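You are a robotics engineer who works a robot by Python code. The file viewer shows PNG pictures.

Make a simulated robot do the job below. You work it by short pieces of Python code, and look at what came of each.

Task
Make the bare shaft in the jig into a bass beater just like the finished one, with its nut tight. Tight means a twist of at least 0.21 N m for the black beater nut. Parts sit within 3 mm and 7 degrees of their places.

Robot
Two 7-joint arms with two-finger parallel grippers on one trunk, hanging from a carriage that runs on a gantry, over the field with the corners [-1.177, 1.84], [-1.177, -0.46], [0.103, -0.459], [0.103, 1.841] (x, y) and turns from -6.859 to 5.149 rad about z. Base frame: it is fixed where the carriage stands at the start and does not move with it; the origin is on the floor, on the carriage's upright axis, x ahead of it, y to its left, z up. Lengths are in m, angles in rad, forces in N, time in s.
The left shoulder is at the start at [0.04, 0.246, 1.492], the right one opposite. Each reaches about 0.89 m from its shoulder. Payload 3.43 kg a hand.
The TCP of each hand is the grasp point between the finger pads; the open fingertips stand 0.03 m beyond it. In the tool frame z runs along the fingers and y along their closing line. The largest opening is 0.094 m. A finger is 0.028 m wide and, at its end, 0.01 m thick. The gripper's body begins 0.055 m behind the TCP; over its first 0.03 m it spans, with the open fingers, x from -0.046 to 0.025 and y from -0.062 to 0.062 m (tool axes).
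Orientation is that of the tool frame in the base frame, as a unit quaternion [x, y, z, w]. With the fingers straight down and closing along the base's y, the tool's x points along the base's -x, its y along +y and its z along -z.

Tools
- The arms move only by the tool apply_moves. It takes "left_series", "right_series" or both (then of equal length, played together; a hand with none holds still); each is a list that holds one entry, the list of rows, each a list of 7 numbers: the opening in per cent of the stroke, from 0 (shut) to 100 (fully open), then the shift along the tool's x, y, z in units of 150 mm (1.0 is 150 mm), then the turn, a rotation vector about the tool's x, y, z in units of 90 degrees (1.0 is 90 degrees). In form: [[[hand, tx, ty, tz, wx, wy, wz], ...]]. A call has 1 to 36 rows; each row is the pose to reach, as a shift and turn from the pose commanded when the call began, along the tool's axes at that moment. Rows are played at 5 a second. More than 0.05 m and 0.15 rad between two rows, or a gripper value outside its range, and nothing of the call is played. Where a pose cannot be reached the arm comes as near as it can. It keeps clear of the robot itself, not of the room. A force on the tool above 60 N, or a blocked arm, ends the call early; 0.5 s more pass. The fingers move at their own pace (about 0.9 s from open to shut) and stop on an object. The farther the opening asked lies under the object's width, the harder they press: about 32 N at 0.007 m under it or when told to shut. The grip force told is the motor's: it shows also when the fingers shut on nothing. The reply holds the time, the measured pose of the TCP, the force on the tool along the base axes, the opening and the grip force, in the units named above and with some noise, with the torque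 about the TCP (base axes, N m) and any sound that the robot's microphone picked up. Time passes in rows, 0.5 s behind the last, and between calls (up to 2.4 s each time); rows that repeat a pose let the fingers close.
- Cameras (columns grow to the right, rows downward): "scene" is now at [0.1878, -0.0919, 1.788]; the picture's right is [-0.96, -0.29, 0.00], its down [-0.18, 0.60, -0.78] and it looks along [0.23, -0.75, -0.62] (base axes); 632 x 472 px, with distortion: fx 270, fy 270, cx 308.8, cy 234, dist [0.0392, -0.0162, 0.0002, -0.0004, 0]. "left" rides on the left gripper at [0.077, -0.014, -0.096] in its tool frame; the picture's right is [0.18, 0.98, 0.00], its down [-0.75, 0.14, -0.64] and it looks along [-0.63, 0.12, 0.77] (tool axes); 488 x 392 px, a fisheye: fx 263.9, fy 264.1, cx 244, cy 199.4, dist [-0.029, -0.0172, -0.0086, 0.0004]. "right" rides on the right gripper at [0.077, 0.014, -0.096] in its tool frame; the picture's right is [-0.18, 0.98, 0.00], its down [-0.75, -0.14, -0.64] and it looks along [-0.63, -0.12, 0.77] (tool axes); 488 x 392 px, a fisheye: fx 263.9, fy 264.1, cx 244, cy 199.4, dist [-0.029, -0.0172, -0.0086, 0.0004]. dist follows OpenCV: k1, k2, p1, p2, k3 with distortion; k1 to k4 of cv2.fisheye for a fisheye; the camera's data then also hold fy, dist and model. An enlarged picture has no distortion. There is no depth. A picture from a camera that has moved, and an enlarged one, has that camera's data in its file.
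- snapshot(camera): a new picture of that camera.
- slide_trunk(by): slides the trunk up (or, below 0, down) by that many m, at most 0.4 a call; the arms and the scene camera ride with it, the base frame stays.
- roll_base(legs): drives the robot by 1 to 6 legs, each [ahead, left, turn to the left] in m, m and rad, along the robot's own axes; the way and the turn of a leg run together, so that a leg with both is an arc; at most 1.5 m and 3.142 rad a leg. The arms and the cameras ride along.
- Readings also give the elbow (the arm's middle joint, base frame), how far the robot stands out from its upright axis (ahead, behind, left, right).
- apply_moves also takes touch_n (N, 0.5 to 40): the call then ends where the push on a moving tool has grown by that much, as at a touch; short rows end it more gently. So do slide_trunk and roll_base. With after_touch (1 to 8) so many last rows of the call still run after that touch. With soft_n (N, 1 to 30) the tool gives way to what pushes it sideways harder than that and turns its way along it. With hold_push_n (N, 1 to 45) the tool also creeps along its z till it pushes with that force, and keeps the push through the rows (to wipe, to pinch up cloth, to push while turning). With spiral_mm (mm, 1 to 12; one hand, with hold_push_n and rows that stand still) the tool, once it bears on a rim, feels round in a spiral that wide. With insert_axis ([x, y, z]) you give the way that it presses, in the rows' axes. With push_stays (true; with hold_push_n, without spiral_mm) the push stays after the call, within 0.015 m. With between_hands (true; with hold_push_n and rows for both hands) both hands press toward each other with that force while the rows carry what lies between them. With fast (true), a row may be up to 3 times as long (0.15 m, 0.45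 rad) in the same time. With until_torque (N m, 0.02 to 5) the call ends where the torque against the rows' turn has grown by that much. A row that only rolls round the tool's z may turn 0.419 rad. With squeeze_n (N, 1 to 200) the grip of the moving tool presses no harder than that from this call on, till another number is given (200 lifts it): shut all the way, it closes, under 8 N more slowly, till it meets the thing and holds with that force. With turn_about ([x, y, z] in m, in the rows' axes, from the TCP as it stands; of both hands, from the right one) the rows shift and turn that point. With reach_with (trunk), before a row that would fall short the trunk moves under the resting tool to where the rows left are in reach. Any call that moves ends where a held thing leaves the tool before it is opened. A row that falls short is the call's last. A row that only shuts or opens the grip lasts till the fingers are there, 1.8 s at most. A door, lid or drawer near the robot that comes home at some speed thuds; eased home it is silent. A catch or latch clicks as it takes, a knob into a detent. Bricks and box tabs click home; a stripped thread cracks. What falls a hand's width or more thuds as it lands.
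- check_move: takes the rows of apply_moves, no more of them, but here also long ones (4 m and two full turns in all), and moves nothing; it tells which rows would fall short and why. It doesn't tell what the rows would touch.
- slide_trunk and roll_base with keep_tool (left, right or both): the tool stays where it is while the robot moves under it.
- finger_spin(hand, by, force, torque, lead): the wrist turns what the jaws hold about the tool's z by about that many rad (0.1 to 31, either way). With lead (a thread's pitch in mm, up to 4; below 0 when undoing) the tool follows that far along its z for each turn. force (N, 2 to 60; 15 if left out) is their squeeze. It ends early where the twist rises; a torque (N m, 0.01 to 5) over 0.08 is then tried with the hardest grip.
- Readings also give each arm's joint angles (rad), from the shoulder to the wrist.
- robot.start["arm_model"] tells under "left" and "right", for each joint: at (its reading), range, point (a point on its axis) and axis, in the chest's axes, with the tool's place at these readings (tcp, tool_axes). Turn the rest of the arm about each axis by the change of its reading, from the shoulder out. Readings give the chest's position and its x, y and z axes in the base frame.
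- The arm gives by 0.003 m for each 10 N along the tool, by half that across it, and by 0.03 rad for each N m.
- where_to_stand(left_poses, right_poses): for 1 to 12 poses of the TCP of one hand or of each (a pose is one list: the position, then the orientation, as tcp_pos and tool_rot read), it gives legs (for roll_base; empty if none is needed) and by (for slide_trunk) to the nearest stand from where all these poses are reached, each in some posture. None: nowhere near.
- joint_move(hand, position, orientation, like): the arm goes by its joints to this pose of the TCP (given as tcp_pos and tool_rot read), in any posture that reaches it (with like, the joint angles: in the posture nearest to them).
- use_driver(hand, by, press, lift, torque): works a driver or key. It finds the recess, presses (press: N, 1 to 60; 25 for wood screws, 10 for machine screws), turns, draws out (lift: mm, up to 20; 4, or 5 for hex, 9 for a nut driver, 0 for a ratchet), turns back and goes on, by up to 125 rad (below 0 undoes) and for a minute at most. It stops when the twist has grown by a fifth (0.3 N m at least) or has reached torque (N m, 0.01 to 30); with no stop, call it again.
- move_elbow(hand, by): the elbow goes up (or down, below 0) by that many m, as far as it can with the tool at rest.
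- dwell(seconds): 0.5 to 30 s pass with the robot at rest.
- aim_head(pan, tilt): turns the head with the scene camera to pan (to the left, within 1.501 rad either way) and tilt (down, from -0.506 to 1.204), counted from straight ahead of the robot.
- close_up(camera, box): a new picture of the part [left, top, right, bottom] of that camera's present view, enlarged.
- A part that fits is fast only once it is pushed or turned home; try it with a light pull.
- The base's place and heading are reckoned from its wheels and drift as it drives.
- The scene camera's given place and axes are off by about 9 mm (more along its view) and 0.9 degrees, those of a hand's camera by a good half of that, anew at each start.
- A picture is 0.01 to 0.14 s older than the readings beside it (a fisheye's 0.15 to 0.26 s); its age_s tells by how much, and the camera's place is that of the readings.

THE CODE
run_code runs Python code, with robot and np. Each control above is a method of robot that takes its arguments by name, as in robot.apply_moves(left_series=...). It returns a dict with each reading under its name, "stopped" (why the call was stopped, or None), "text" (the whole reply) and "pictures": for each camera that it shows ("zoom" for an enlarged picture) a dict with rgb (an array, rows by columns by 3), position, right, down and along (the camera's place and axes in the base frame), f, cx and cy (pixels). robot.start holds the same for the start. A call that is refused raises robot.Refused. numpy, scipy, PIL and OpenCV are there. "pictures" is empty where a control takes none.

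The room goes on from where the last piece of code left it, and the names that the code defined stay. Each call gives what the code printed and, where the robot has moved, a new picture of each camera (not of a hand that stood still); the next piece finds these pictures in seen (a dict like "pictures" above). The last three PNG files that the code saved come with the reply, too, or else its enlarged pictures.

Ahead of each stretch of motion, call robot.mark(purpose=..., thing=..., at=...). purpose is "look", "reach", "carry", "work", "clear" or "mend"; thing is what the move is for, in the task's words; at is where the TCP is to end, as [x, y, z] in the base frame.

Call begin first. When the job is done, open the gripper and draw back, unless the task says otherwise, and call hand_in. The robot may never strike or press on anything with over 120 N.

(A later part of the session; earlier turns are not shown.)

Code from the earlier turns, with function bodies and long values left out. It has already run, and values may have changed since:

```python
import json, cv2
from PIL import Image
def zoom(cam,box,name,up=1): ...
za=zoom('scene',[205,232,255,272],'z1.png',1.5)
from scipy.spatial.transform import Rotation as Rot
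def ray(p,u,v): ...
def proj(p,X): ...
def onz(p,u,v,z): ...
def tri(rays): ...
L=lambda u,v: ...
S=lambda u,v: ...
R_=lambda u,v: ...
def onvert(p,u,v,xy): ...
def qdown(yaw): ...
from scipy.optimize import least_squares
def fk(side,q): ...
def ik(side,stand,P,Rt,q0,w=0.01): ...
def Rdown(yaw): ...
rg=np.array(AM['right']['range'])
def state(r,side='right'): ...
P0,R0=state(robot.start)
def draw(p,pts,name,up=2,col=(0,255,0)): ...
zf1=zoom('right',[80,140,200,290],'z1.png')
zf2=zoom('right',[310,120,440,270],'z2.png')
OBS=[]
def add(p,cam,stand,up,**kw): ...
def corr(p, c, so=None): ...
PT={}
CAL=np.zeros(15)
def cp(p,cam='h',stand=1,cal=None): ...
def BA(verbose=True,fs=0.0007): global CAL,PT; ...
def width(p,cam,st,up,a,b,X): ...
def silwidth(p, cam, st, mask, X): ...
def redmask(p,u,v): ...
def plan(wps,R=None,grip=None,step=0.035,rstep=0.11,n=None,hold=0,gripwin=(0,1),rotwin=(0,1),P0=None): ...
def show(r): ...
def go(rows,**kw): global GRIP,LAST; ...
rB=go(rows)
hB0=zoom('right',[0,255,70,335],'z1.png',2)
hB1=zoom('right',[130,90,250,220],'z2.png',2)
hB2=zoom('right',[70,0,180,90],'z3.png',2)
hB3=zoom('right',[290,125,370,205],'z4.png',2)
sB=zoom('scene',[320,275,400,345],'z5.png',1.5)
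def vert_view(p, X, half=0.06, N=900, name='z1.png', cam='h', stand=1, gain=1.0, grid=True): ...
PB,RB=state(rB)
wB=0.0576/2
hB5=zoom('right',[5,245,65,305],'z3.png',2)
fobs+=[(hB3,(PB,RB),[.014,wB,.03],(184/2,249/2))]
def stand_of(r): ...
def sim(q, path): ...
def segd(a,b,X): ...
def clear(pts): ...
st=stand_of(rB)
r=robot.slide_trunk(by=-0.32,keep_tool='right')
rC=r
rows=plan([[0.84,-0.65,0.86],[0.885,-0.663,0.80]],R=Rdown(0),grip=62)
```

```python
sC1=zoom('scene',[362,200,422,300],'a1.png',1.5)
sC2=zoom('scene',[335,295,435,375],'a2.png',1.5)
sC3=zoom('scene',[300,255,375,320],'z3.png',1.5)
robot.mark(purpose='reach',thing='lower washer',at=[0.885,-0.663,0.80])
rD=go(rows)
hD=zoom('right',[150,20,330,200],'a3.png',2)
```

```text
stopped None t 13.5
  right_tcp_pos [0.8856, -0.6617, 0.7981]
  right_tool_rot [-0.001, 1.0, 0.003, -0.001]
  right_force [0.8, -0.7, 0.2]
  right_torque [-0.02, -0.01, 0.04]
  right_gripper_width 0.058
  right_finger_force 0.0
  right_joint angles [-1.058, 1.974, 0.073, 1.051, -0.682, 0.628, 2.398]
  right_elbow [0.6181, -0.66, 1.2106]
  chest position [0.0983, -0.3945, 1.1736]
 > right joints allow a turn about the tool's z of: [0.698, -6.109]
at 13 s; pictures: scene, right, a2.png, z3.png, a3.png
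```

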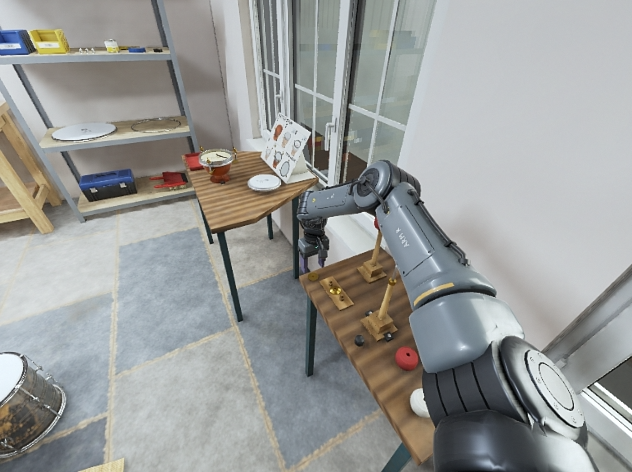

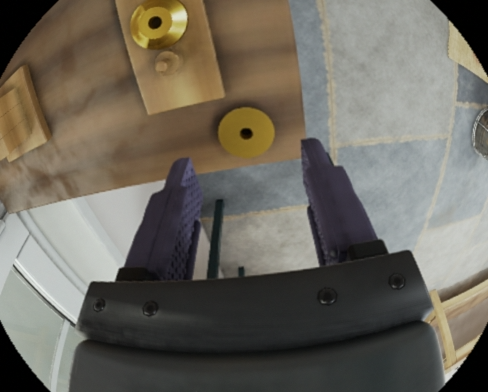

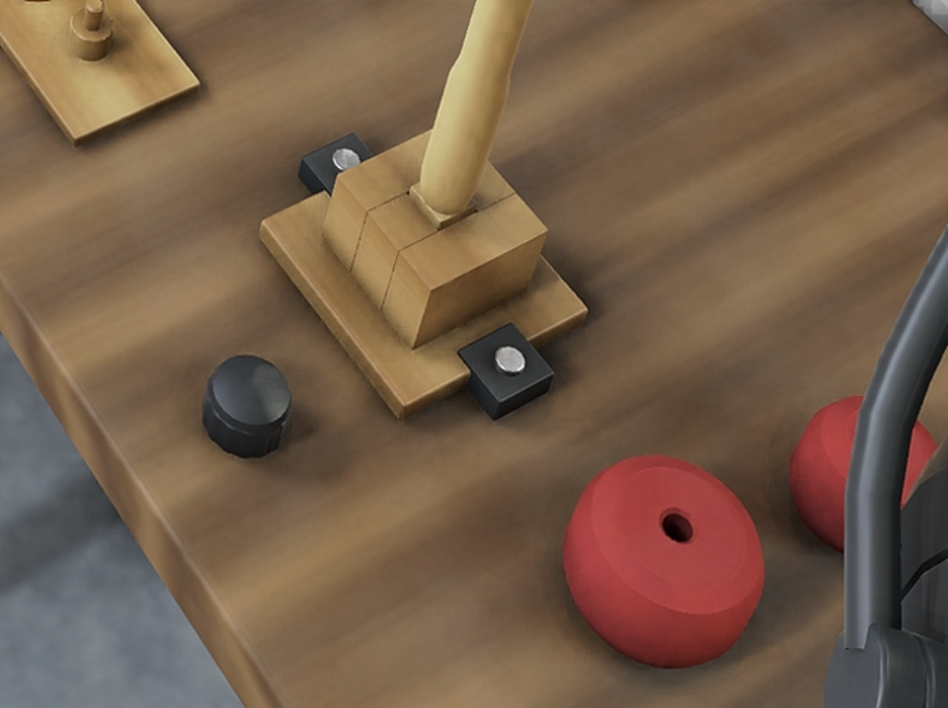

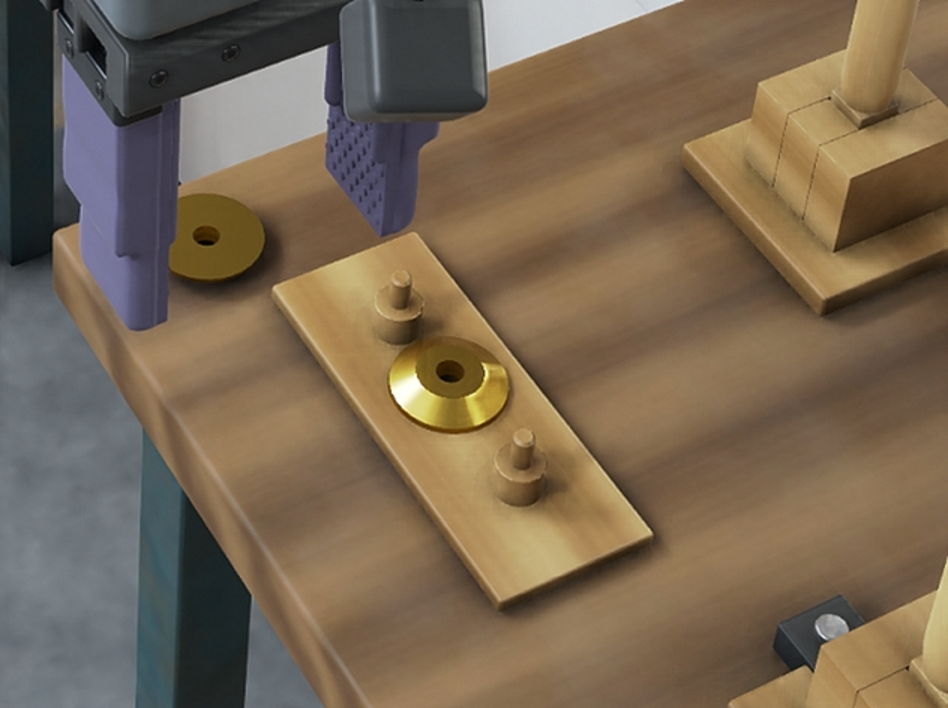

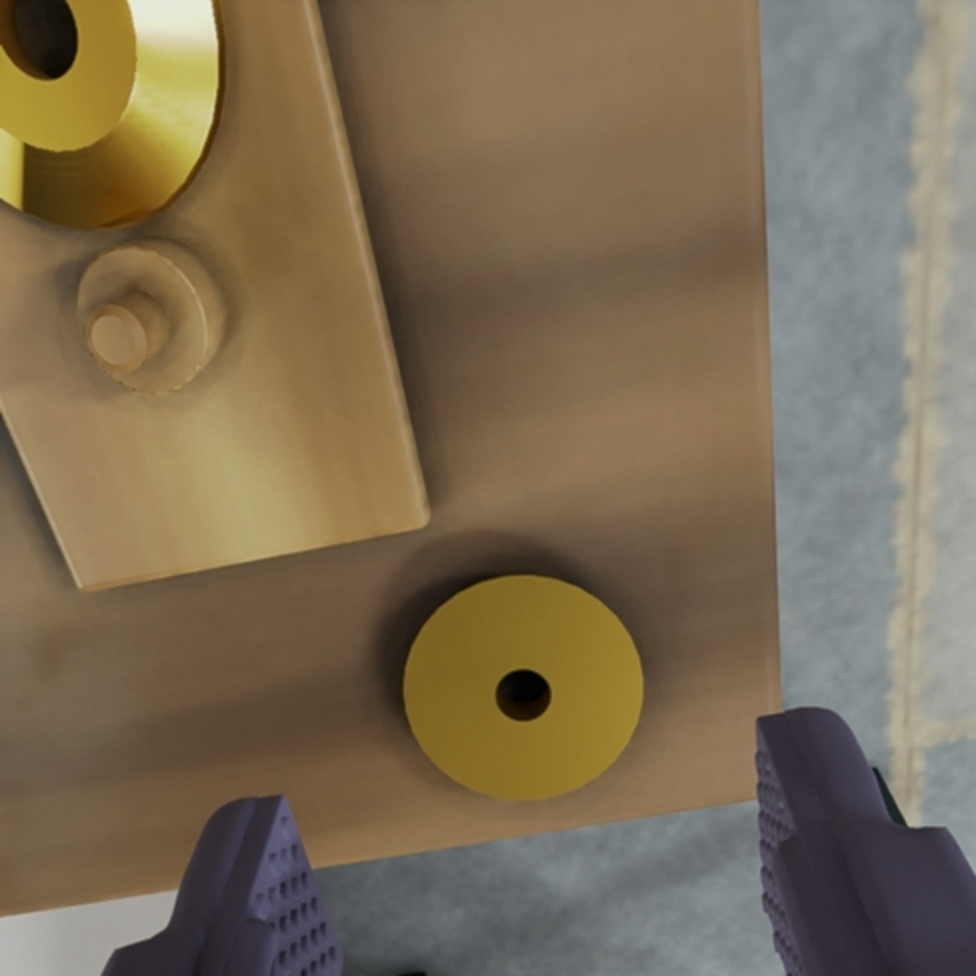

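```python
hD1=zoom('right',[205,92,287,174],'z1.png',2)
hD2=zoom('right',[120,0,200,80],'a2.png',2)
sD=zoom('scene',[290,240,350,300],'a3.png',1.5)
Image.open('a1.png').save('a0.png');Image.open('a2.png').save('a4.png');Image.open('a3.png').save('a5.png')
add(hD,'h',1,2,flat=(523.5,695),peg1=(117,337),rk1=(82,588),rk4=(427,523))
add(sC2,'s',1,1.5,boltf=(346,158),boltn=(510,359),big=(677,525),nut=(248,390),rk2=(198,81),rk3=(74,140))
add(sC3,'s',1,1.5,flat=(205,235),cone=(449,371),peg1=(401,277),peg2=(524,438),rk1=(414,232),rk2=(651,533),rk3=(498,602),rk4=(273,287),boltf=(832,624))
BA()
```

```text
cal [-0.0027 -0.0037  0.0049  0.0107 -0.0022 -0.0114  0.0007  0.0121 -0.0015  0.0064  0.009  -0.0173 -0.0001  0.0015 -0.0018] 
sd [0.0004 0.0004 0.0009 0.002  0.0014 0.0018 0.0023 0.0024 0.0028 0.0024 0.0023 0.002  0.0022 0.0026 0.0031]
rms 0.9126254670790184 fingers [-0.3 -1.4  0.2  0.7 -0.3 -0.2 -0.5  0.8  2.6 -0.8  2.8  0.4 -8.2  1.4]
big [ 0.4937 -0.7404  0.7594] [0.0006 0.0015 0.0024] [0.6, 0.5, 0.4, 1.1]
boltf [ 0.6582 -0.7484  0.7323] [0.0006 0.0011 0.0023] [0.4, 0.4, 0.7, 0.5, 0.3, 0.6]
boltn [ 0.5705 -0.749   0.7316] [0.0005 0.0007 0.0018] [0.4, 0.3, 1.4, 1.5, 0.4]
collar [ 0.6174 -0.7535  0.9191] [0.0038 0.0054 0.0089] [0.1, 0.1]
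cone [ 0.792  -0.7     0.7302] [0.0017 0.0014 0.0032] [0.3, 0.6, 0.5, 1.2, 0.7, 0.3]
flat [ 0.8861 -0.6621  0.7194] [0.0013 0.0006 0.0025] [0.5, 1.4, 0.2, 1.0, 0.2]
nut [ 0.5976 -0.6634  0.7361] [0.0005 0.0006 0.002 ] [0.9, 1.6, 1.2, 0.4, 1.4]
peg1 [ 0.823  -0.6995  0.7427] [0.0006 0.001  0.0027] [0.1, 1.6, 0.2, 0.3]
peg2 [ 0.7486 -0.6984  0.7457] [0.0022 0.0024 0.0055] [0.3, 0.6, 0.3, 0.2]
pin [ 0.6154 -0.75    0.9922] [0.0038 0.0054 0.0082] [0.2, 0.2]
rk1 [ 0.8568 -0.7268  0.7191] [0.001  0.0011 0.0025] [0.4, 0.8, 0.5, 0.2, 0.2]
rk2 [ 0.7149 -0.7249  0.7237] [0.0011 0.0014 0.0031] [0.5, 0.2, 0.4, 0.3, 0.2, 0.3]
rk3 [ 0.7151 -0.6707  0.7216] [0.0011 0.0011 0.0032] [0.5, 0.9, 0.7, 0.9, 0.3, 0.2]
rk4 [ 0.8571 -0.6718  0.7172] [0.0009 0.0006 0.0022] [0.5, 0.7, 0.9, 0.6, 0.6]
small [ 0.4849 -0.8186  0.7596] [0.0015 0.0026 0.0032] [0.1, 0.2]
white [ 0.3941 -0.6994  0.7592] [0.0013 0.0021 0.0034] [0.0, 0.0]
at 13 s; pictures: a0.png, a4.png, a5.png
```

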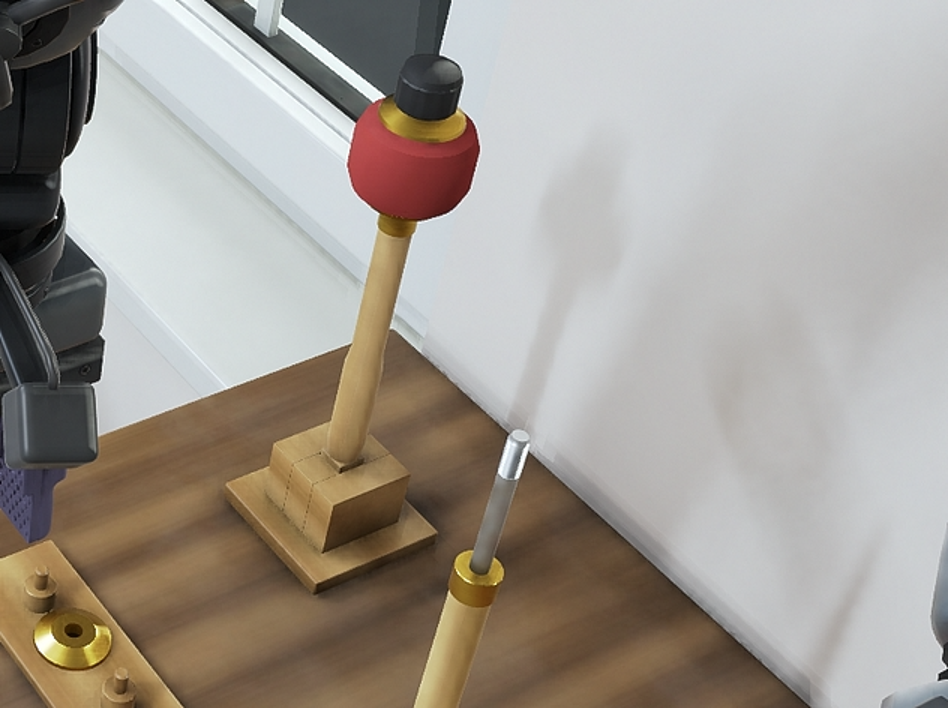

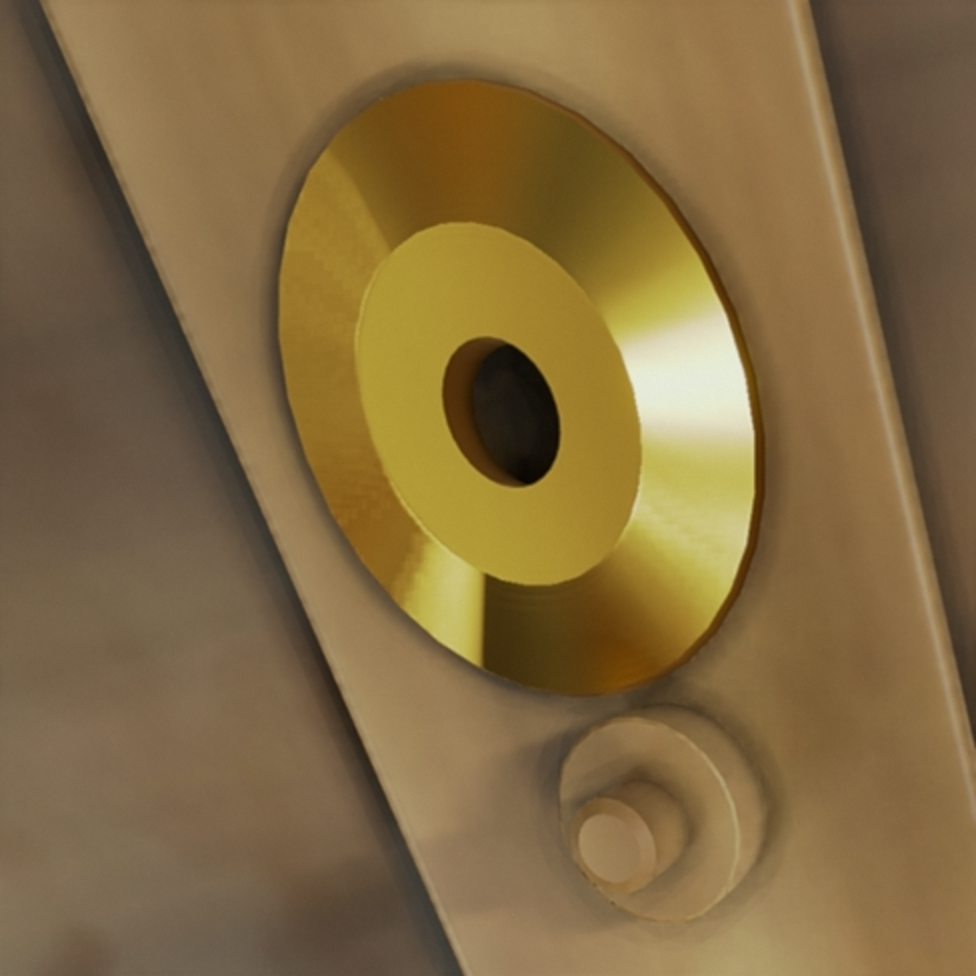

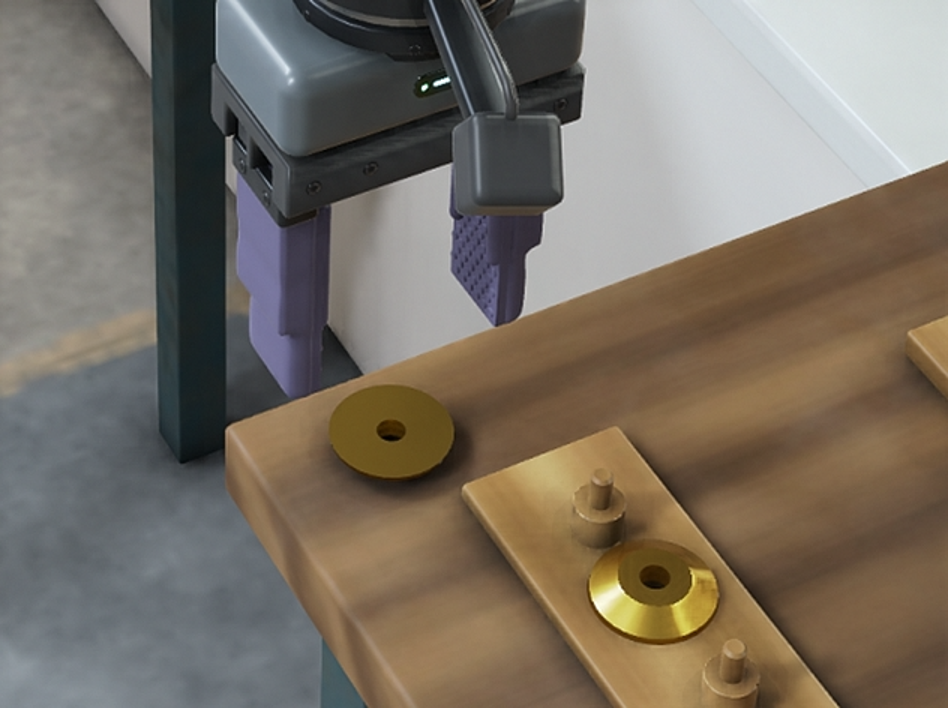

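```python
PD,RD=state(rD)
add(hD2,'h',1,2,cone=(502,412),peg1=(609,846))
add(sD,'s',1,1.5,flat=(391,430),cone=(655,577),peg1=(602,476),peg2=(734,648),rk1=(618,427),rk4=(463,487))
add(sC1,'s',1,1.5,pin=(519,436),collar=(480,568),fintop=(433,71))
add(za,'s',0,1.5,fintop=(363,153),pin=(838,668))
add(sB,'s',1,1.5,pin=(633,598))
add(hB0,'h',1,2,fintop=(272,303))
# finger corners: picture, cam, pose, (sx,sy), opening, pixel
FO=[]
def addf(p,cam,pose,w,up,*items):
    for sx,sy,u,v in items: FO.append((p,cam,pose,sx,sy,w,((u+.5)/up-.5,(v+.5)/up-.5)))
addf(zf1,'h',(P0,R0),0.0941,2,(1,-1,686,179),(-1,-1,778,378))
addf(zf2,'h',(P0,R0),0.0941,2,(1,1,147,192),(-1,1,136,412))
addf(hB1,'h',(PB,RB),0.058,2,(1,-1,503,554),(-1,-1,600,815))
addf(hB3,'h',(PB,RB),0.058,2,(1,1,184,249))
addf(hD,'h',(PD,RD),0.058,2,(1,-1,282,796),(1,1,757,718))
addf(sD,'s',(PD,RD),0.058,1.5,(1,-1,497,325),(-1,-1,451,270),(1,1,318,392))
addf(sC3,'s',state(rC),0.058,1.5,(1,-1,383,236),(-1,-1,327,171),(1,1,166,322))
FP=np.array([0.014,0.0,0.03,1.0])
def BA(verbose=True,fs=0.0005,only=None):
    global CAL,PT,FP
    names=sorted({o[0] for o in OBS if sum(o2[0]==o[0] for o2 in OBS)>1})
    obs=[o for o in OBS if o[0] in names]
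    X0=[PT[n] if n in PT else tri([ray(cp(o[1],o[2],o[3]),*o[4]) for o in obs if o[0]==n])[0] for n in names]
    def res(x):
        cal=x[:15];fp=x[15:19];X=x[19:].reshape(-1,3);out=[];cache={}
        for n,p,cam,st,uv in obs:
            if id(p) not in cache: cache[id(p)]=cp(p,cam,st,cal)
            q=cache[id(p)];Xn=X[names.index(n)]
            d=np.linalg.norm(Xn-q['position'])
            e=(proj(q,Xn)[0]-uv)/q['f']*d
            out+=list(e/(0.0002+0.0012*d))
        for p,cam,(P,R),sx,sy,w,uv in FO:
            q=cp(p,cam,1,cal);Xn=P+R@np.array([sx*fp[0],sy*(w/2*fp[3]+fp[1]),fp[2]]);d=np.linalg.norm(Xn-q['position'])
            e=(proj(q,Xn)[0]-uv)/q['f']*d
            out+=list(e/(fs if cam=='h' else 0.001))
        out+=list(cal[:3]/0.003)+list(cal[3:6]/0.006)+list(cal[6:9]/0.007)+list(cal[9:12]/0.01)+list(cal[12:15]/[0.006,0.006,0.01])
        out+=list((fp-[0.014,0,0.03,1])/[0.002,0.005,0.001,0.2])
        return np.array(out)
    s=least_squares(res,np.r_[CAL,FP,np.ravel(X0)],x_scale=0.001,loss='soft_l1',f_scale=2)
    CAL=s.x[:15];FP=s.x[15:19];PT=dict(zip(names,s.x[19:].reshape(-1,3)))
    cov=np.linalg.inv(s.jac.T@s.jac);sd=np.sqrt(np.diag(cov))
    if verbose:
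        print('cal',CAL,'\nsd',sd[:15],'\nfinger',FP,sd[15:19]);r=res(s.x)
        print('rms',np.sqrt(np.mean(r**2)),'fingers',r[2*len(obs):2*len(obs)+2*len(FO)].round(1))
        for i,n in enumerate(names):
            if only is None or n in only: print(n,PT[n],sd[19+3*i:22+3*i],[round(float(np.hypot(*r[2*j:2*j+2])),1) for j,o in enumerate(obs) if o[0]==n])
BA()
```

```text
cal [-0.0033 -0.0032  0.001   0.0075 -0.0012 -0.0101  0.0005  0.0095 -0.0046  0.0065  0.0104 -0.0153 -0.0008  0.0021 -0.0019] 
sd [0.0003 0.0007 0.0013 0.0017 0.0011 0.0015 0.0015 0.0016 0.0021 0.0016 0.0017 0.0015 0.002  0.0022 0.0029] 
finger [0.0138 0.0037 0.0296 0.9507] [0.0002 0.0008 0.001  0.0223]
rms 0.7257592891452693 fingers [ 0.6 -1.2  0.4 -0.1  0.8  0.4  0.5 -0.3  1.5  0.1  1.4 -0.2 -6.2  1.9 -2.  -0.3  0.7 -0.2  1.1 -0.   1.8 -0.5  0.1 -0.3  0.9  0.5  1.  -1.3 -0.5
  0.7]
big [ 0.4928 -0.7407  0.7621] [0.0006 0.0013 0.0022] [0.7, 0.4, 0.3, 1.2]
boltf [ 0.657  -0.7482  0.7358] [0.0006 0.001  0.0021] [0.3, 0.4, 0.5, 0.1, 0.4, 0.8]
boltn [ 0.5695 -0.7488  0.735 ] [0.0005 0.0006 0.0017] [0.2, 0.3, 0.9, 1.0, 0.6]
collar [ 0.6137 -0.7505  0.9287] [0.0029 0.0038 0.0056] [0.9, 0.3, 0.6]
cone [ 0.7924 -0.7011  0.7319] [0.0006 0.0005 0.0016] [0.2, 1.1, 0.7, 1.0, 1.5, 0.3, 0.2, 0.7]
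fintop [ 0.8018 -0.8673  1.0071] [0.0014 0.002  0.0013] [0.5, 0.2, 0.1]
flat [ 0.8837 -0.6619  0.7248] [0.0011 0.0005 0.0021] [0.3, 1.4, 0.3, 0.6, 0.3, 0.5]
nut [ 0.5965 -0.6631  0.74  ] [0.0005 0.0006 0.0019] [0.8, 1.7, 1.3, 0.2, 1.3]
peg1 [ 0.8211 -0.6993  0.7476] [0.0006 0.0007 0.0021] [0.1, 1.6, 0.7, 0.3, 0.8, 0.3]
peg2 [ 0.7469 -0.6979  0.7505] [0.0018 0.002  0.0042] [0.2, 0.5, 0.1, 0.3, 0.2]
pin [ 0.6124 -0.7479  0.9994] [0.0021 0.0028 0.0039] [0.6, 0.4, 0.5, 0.3, 0.5]
rk1 [ 0.8548 -0.7264  0.7237] [0.0009 0.0009 0.0022] [0.3, 0.7, 0.5, 0.2, 0.3, 0.9]
rk2 [ 0.7136 -0.7247  0.7276] [0.001  0.0013 0.0028] [0.5, 0.3, 0.3, 0.1, 0.3, 0.4]
rk3 [ 0.7137 -0.6704  0.7259] [0.0011 0.001  0.0029] [0.5, 1.0, 1.0, 1.2, 0.2, 0.1]
rk4 [ 0.855  -0.6716  0.7224] [0.0009 0.0005 0.002 ] [0.4, 0.7, 1.1, 0.5, 0.7, 0.6]
small [ 0.4835 -0.8182  0.7631] [0.0015 0.0024 0.0029] [0.0, 0.0]
white [ 0.3929 -0.6992  0.762 ] [0.0013 0.002  0.0032] [0.2, 0.3]
at 13 s; pictures: none, as the robot has not moved
```

```python
FO[:]=[o for o in FO if o[0] is not hB1 and o[0] is not hB3]
BA()
def contour(mask,u,v):
    m=mask.astype(np.uint8);n,lab=cv2.connectedComponents(m);m=(lab==lab[int(v),int(u)]).astype(np.uint8)
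    cs,h=cv2.findContours(m,cv2.RETR_CCOMP,cv2.CHAIN_APPROX_NONE)
    return sorted([c[:,0].astype(float) for c in cs],key=len,reverse=True)
def fitcirc(P):
    A=np.c_[2*P,np.ones(len(P))];s=np.linalg.lstsq(A,(P**2).sum(1),rcond=None)[0]
    r=np.sqrt(s[2]+s[0]**2+s[1]**2)
    f=least_squares(lambda x:np.hypot(*(P-x[:2]).T)-x[2],np.r_[s[:2],r],loss='cauchy',f_scale=0.0001,x_scale=0.001)
    return f.x,np.median(abs(f.fun))
def back(q,uv,z):
    d=((uv[:,0]-q['cx'])/q['f'])[:,None]*q['right']+((uv[:,1]-q['cy'])/q['f'])[:,None]*q['down']+q['along']
    return q['position']+d*((z-q['position'][2])/d[:,2])[:,None]
a=cv2.GaussianBlur(hD1['rgb'].astype(np.float32),(0,0),1)
m=(a[...,2]<0.42*a[...,0])&(a[...,0]>110)
cs=contour(m,244,200)
for z in(0.722,0.725,0.728): print(z,[fitcirc(back(cp(hD1),c,z)[:,:2]) for c in cs[:2]])
Image.fromarray(np.hstack([hD1['rgb'],np.dstack([m*255]*3).astype(np.uint8)])).save('z1.png')
```

```text
cal [-0.0034 -0.0034  0.0002  0.0066 -0.0006 -0.0097  0.0003  0.0095 -0.0048  0.0065  0.0107 -0.0153 -0.0005  0.0022 -0.0022] 
sd [0.0003 0.0007 0.0013 0.0017 0.0011 0.0015 0.0015 0.0016 0.0021 0.0016 0.0017 0.0015 0.002  0.0022 0.0028] 
finger [0.0137 0.0016 0.0297 1.0005] [0.0002 0.0009 0.001  0.0235]
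rms 0.5264559307560177 fingers [ 0.8 -0.8  0.5 -0.1  0.9  0.8  0.5 -0.4 -0.2 -0.2 -0.9  0.4  0.5  0.2  1.1 -0.3  0.6 -0.4  0.3  0.7  0.4 -1.   0.   0.5]
big [ 0.4925 -0.7405  0.7627] [0.0006 0.0013 0.0022] [0.7, 0.4, 0.3, 1.1]
boltf [ 0.6567 -0.7481  0.7362] [0.0006 0.001  0.0021] [0.3, 0.4, 0.5, 0.1, 0.4, 0.8]
boltn [ 0.5692 -0.7487  0.7354] [0.0005 0.0006 0.0017] [0.2, 0.3, 0.8, 0.9, 0.6]
collar [ 0.6135 -0.7505  0.9288] [0.0029 0.0038 0.0056] [0.9, 0.3, 0.6]
cone [ 0.792  -0.701   0.7326] [0.0006 0.0005 0.0016] [0.3, 1.3, 0.7, 0.9, 1.4, 0.3, 0.2, 0.7]
fintop [ 0.801  -0.8669  1.0076] [0.0015 0.002  0.0013] [0.3, 0.3, 0.0]
flat [ 0.8833 -0.6618  0.7254] [0.0011 0.0005 0.0021] [0.3, 1.4, 0.5, 0.5, 0.2, 0.4]
nut [ 0.5962 -0.663   0.7405] [0.0005 0.0006 0.0019] [0.7, 1.7, 1.4, 0.3, 1.4]
peg1 [ 0.8206 -0.6992  0.7482] [0.0007 0.0007 0.0021] [0.1, 1.6, 0.6, 0.2, 0.8, 0.2]
peg2 [ 0.7467 -0.6979  0.7507] [0.0018 0.002  0.0042] [0.2, 0.5, 0.1, 0.3, 0.2]
pin [ 0.6123 -0.7479  0.9995] [0.0021 0.0028 0.0039] [0.6, 0.4, 0.5, 0.3, 0.5]
rk1 [ 0.8543 -0.7263  0.7243] [0.0009 0.0009 0.0022] [0.3, 0.7, 0.5, 0.1, 0.3, 0.9]
rk2 [ 0.7134 -0.7247  0.7279] [0.001  0.0013 0.0028] [0.5, 0.3, 0.2, 0.1, 0.3, 0.4]
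rk3 [ 0.7135 -0.6704  0.7263] [0.0011 0.001  0.0029] [0.5, 1.0, 1.1, 1.3, 0.3, 0.1]
rk4 [ 0.8545 -0.6715  0.723 ] [0.0009 0.0005 0.002 ] [0.4, 0.6, 1.1, 0.3, 0.6, 0.5]
small [ 0.4832 -0.8181  0.7636] [0.0015 0.0024 0.0029] [0.0, 0.0]
white [ 0.3927 -0.6991  0.7625] [0.0013 0.002  0.0032] [0.2, 0.3]
0.722 [(array([ 0.8851, -0.6619,  0.02  ]), np.float64(4.150254532113429e-05)), (array([ 0.885 , -0.662 ,  0.0049]), np.float64(3.0148097218126585e-05))]
0.725 [(array([ 0.8837, -0.6617,  0.0196]), np.float64(4.073703397773111e-05)), (array([ 0.8836, -0.6618,  0.0048]), np.float64(2.9610974576641403e-05))]
0.728 [(array([ 0.8823, -0.6615,  0.0193]), np.float64(4.0030155789995414e-05)), (array([ 0.8823, -0.6615,  0.0047]), np.float64(2.9074299398551984e-05))]
at 13 s; pictures: z1.png
```

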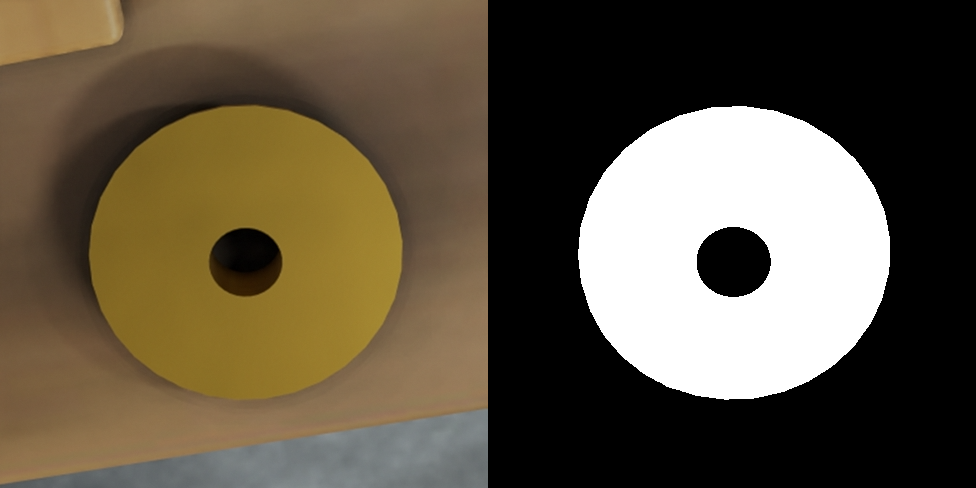

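```python
rows=plan([[0.8832,-0.6617,0.772],[0.8832,-0.6617,0.7455]],R=Rdown(0),n=12,rotwin=(0,0.5))
print(robot.check_move(right_series=[rows])['text'])
up=list(rows[-1]);up[3]-=0.0012/0.15
robot.mark(purpose='reach',thing='lower washer',at=[0.8832,-0.6617,0.751])
rE=go(rows+[up],touch_n=3,after_touch=1)
hE=zoom('right',[170,90,320,240],'z1.png',2)
sE=zoom('scene',[290,245,350,305],'z2.png',1.5)
```

```text
right hand would fall short: row 8, 9, 10, 11, 12 (row 8: joint 1 at its end (1 is at the shoulder); short by 0.005 m and 0.0 rad; another posture of the arm reaches the last pose; with reach_with the robot looks for a place from which the rows are in reach)
stopped None t 15.9
  right_tcp_pos [0.882, -0.6622, 0.7656]
  right_tool_rot [0.001, 1.0, -0.001, 0.0]
  right_force [0.4, 0.4, 0.6]
  right_torque [0.0, 0.01, 0.0]
  right_gripper_width 0.058
  right_finger_force 0.0
  right_joint angles [-1.157, 2.093, -0.169, 1.082, -0.246, 0.677, 2.737]
  right_elbow [0.6286, -0.6289, 1.2089]
  chest position [0.0987, -0.3934, 1.1721]
 > right hand out of reach, approached as far as the arm can: row 8 (row 8: joint 1 at its end (1 is at the shoulder); short by 0.004 m and 0.0 rad)
 > right joints allow a turn about the tool's z of: [0.349, -5.76]
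at 16 s; pictures: scene, right, z1.png, z2.png
```

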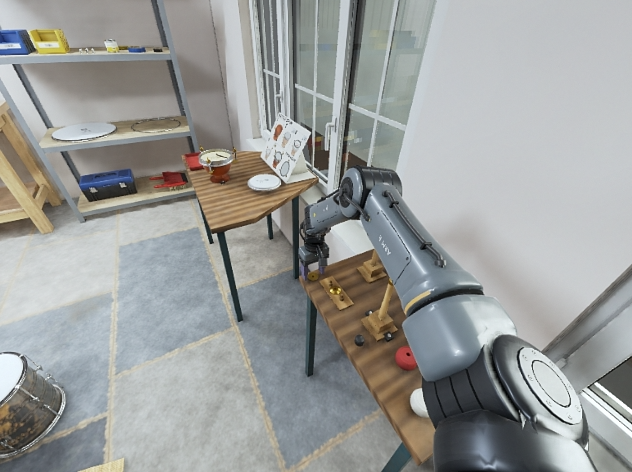

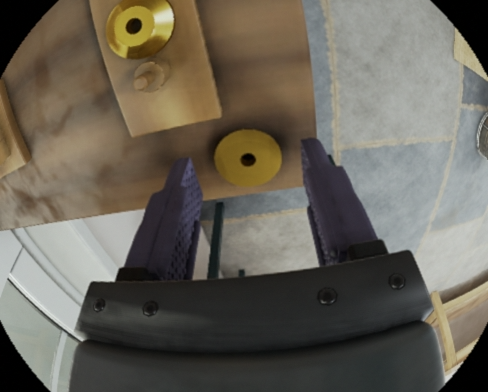

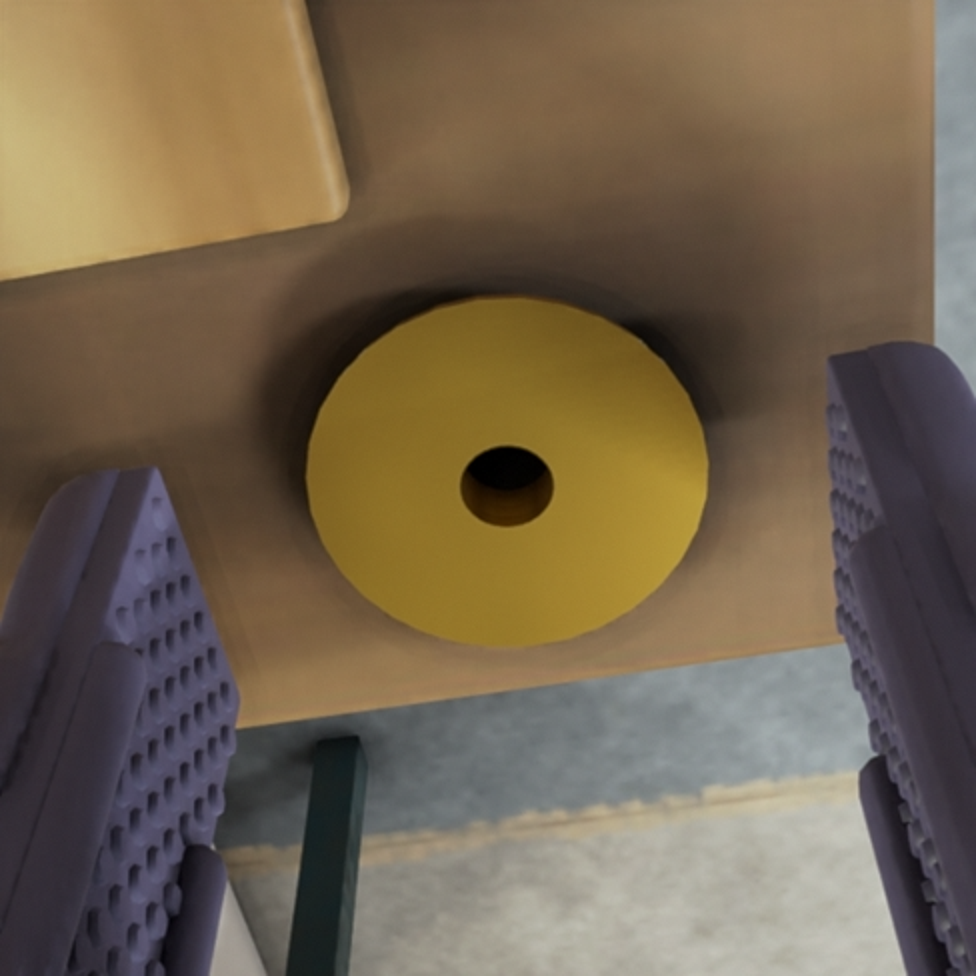

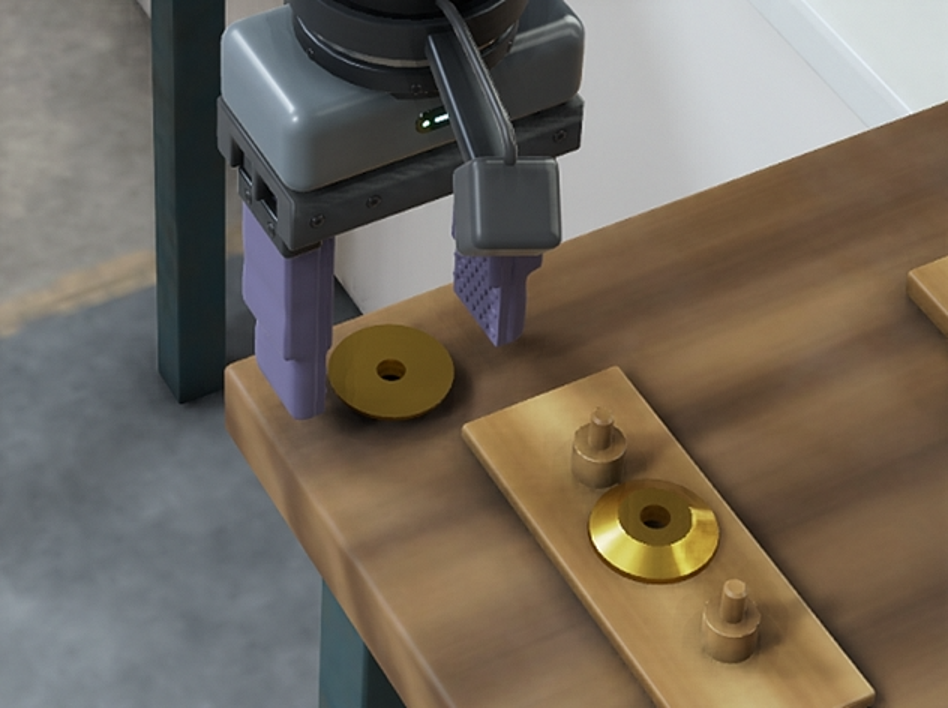

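```python
PE,RE=state(rE)
add(hE,'h',1,2,flat=(507,486),rk4=(346,214))
add(sE,'s',1,1.5,flat=(391,369),cone=(655,516),rk4=(463,426))
addf(hE,'h',(PE,RE),0.058,2,(1,-1,156,467),(1,1,829,357),(-1,-1,239,700))
addf(sE,'s',(PE,RE),0.058,1.5,(1,-1,499,346),(-1,-1,453,289),(1,1,323,413))
hE2=zoom('right',[95,0,185,100],'z3.png',2)
BA(only=['flat','cone','rk4','rk1'])
robot.mark(purpose='reach',thing='lower washer',at=[0.882,-0.662,0.751])
r=robot.slide_trunk(by=-0.019,touch_n=2.5);LAST=r;rF=r;show(r)
hF=zoom('right',[170,100,320,250],'z1.png',2)
sF=zoom('scene',[290,240,350,300],'z2.png',1.5)
```

```text
cal [-0.0035 -0.0035  0.0004  0.0066 -0.0011 -0.0092 -0.0002  0.0093 -0.0044  0.0062  0.0116 -0.0146 -0.0007  0.0023 -0.0017] 
sd [0.0002 0.0007 0.0012 0.0015 0.0011 0.0014 0.0015 0.0016 0.0021 0.0016 0.0016 0.0014 0.002  0.0022 0.0028] 
finger [0.0138 0.0014 0.0296 1.0025] [0.0002 0.0007 0.001  0.0203]
rms 0.5688565335444028 fingers [ 0.9 -0.5  0.7  0.4  1.   1.   0.7  0.   0.1  0.1 -0.9  0.7  0.   0.1  0.6 -0.4  0.4 -0.6  0.1  0.7  0.2 -1.1  0.1  0.4 -0.2 -1.2  0.2 -0.4 -0.2
 -1.5  0.4 -0.   1.3 -0.2  0.7 -0.3]
cone [ 0.7919 -0.7011  0.7322] [0.0005 0.0004 0.0015] [0.3, 1.4, 0.7, 1.0, 1.4, 0.3, 0.4, 0.7, 0.5]
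flat [ 0.8832 -0.6623  0.7249] [0.001  0.0004 0.0019] [0.3, 1.2, 0.8, 1.4, 0.3, 0.4, 1.0, 0.5]
rk1 [ 0.8543 -0.7265  0.7238] [0.0009 0.0009 0.0021] [0.4, 0.7, 0.5, 0.4, 0.4, 1.0]
rk4 [ 0.8541 -0.6719  0.723 ] [0.0008 0.0005 0.0018] [0.3, 0.3, 1.5, 1.6, 0.5, 0.4, 1.8, 0.5]
stopped the force on the tool changed by as much as was asked; the commanded pose is now the measured one t 17.7
  right_tcp_pos [0.8821, -0.6634, 0.7503]
  right_tool_rot [0.001, 1.0, -0.001, 0.0]
  right_force [0.1, 0.2, -0.2]
  right_torque [-0.01, 0.0, 0.0]
  right_gripper_width 0.058
  right_finger_force 0.1
  right_joint angles [-1.155, 2.093, -0.171, 1.082, -0.248, 0.679, 2.733]
  right_elbow [0.6275, -0.6288, 1.1968]
  chest position [0.0977, -0.3938, 1.1562]
 > stopped: the force on the tool changed by as much as was asked; the commanded pose is now the measured one
at 18 s; pictures: scene, right, left, z3.png, z1.png, z2.png
```

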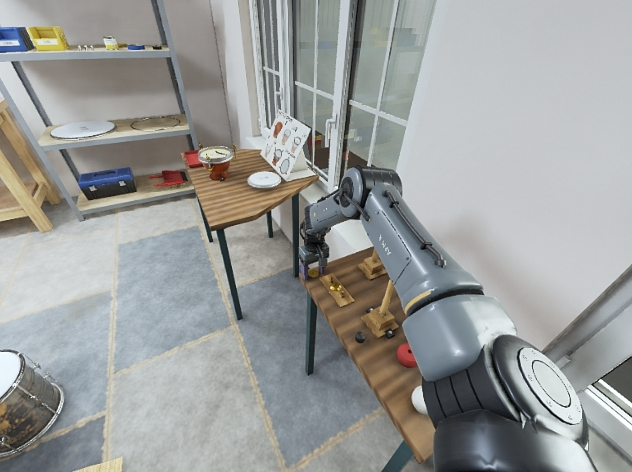

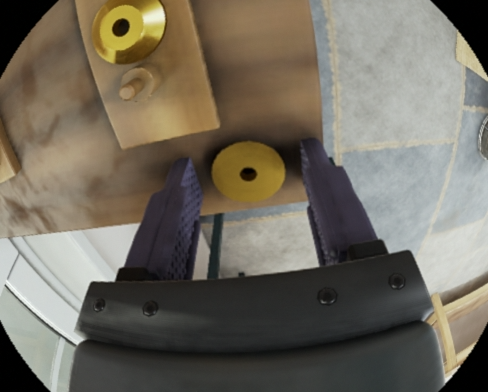

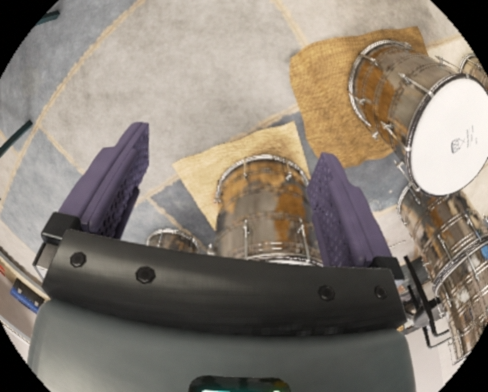

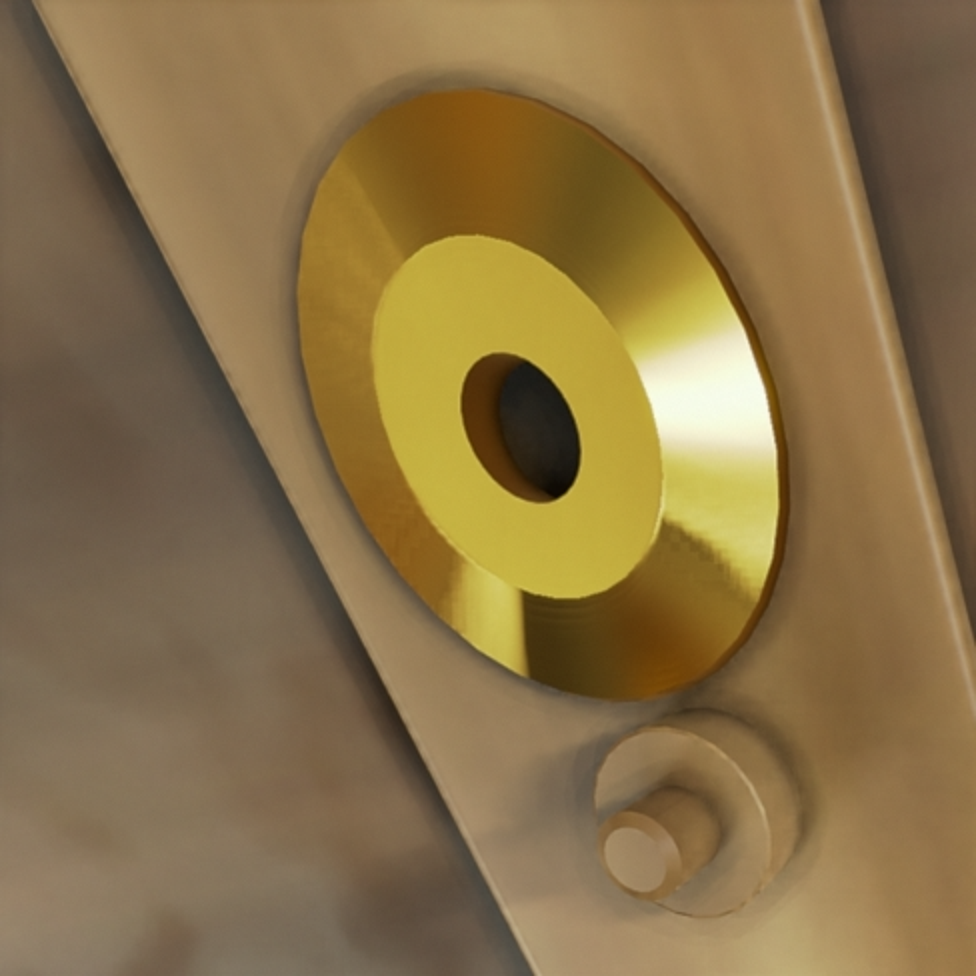

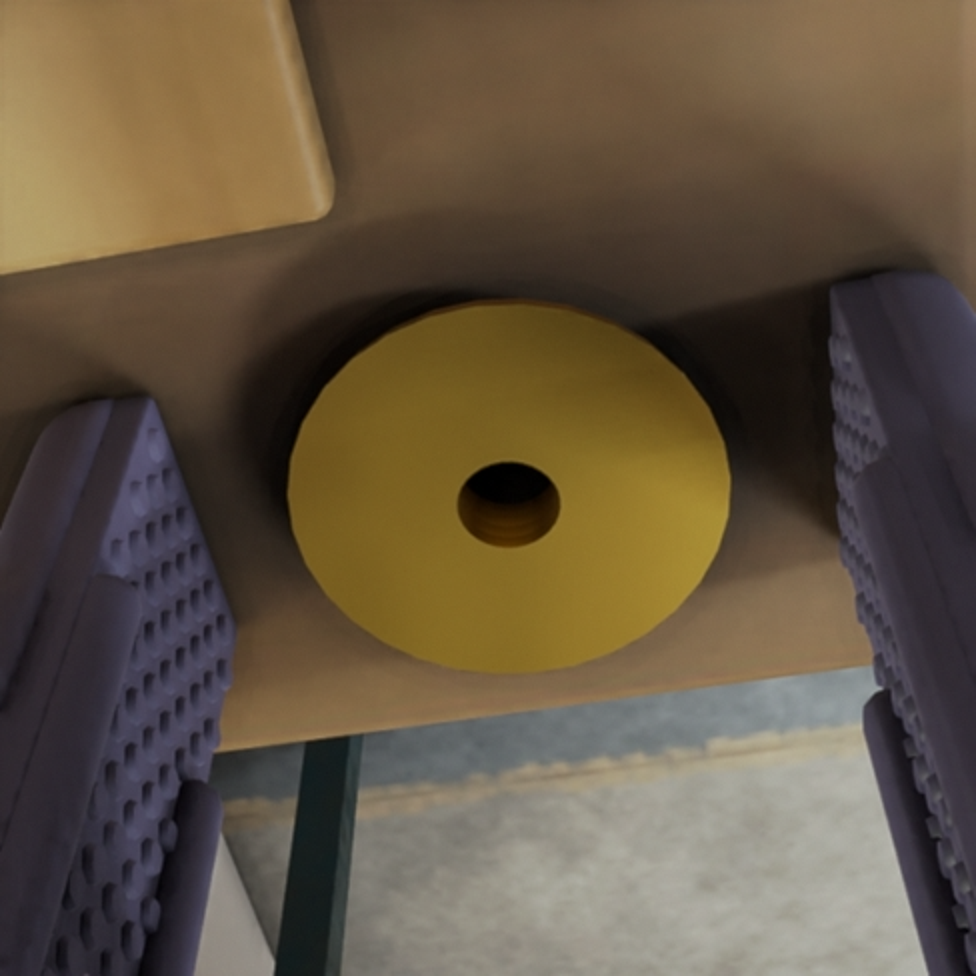

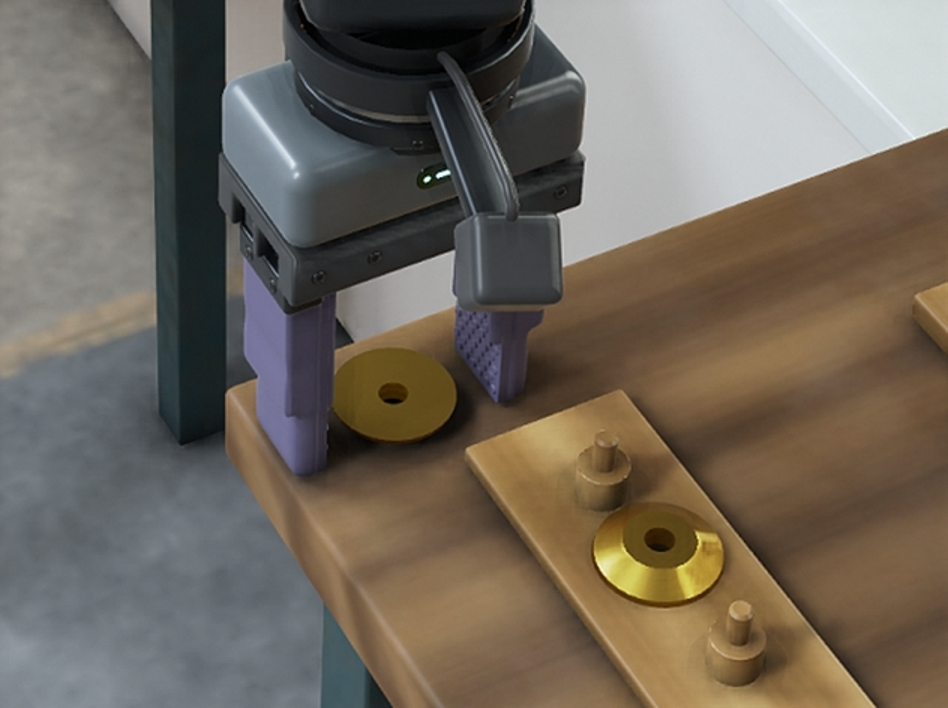

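```python
PF,RF=state(rF)
add(hF,'h',1,2,flat=(509,505),rk4=(329,213))
add(hE2,'h',1,2,cone=(521,427),peg1=(635,859))
hF2=zoom('right',[80,0,175,115],'z3.png',2)
robot.mark(purpose='reach',thing='lower washer',at=PF.tolist())
rG=go([[0,0,0,0,0,0,0]])
hG=zoom('right',[200,130,292,222],'z1.png',2)
sG=zoom('scene',[290,240,350,300],'z2.png',1.5)
```

```text
stopped None t 18.9
  right_tcp_pos [0.8821, -0.6633, 0.7502]
  right_tool_rot [0.001, 1.0, -0.001, 0.0]
  right_force [-0.3, -0.3, 0.7]
  right_torque [-0.01, 0.03, 0.0]
  right_gripper_width 0.0369
  right_finger_force 31.9
  right_joint angles [-1.155, 2.093, -0.169, 1.08, -0.248, 0.681, 2.733]
  right_elbow [0.6275, -0.6288, 1.1968]
  chest position [0.0977, -0.3938, 1.1563]
 > right joints allow a turn about the tool's z of: [0.349, -5.76]
at 19 s; pictures: scene, right, z3.png, z1.png, z2.png
```

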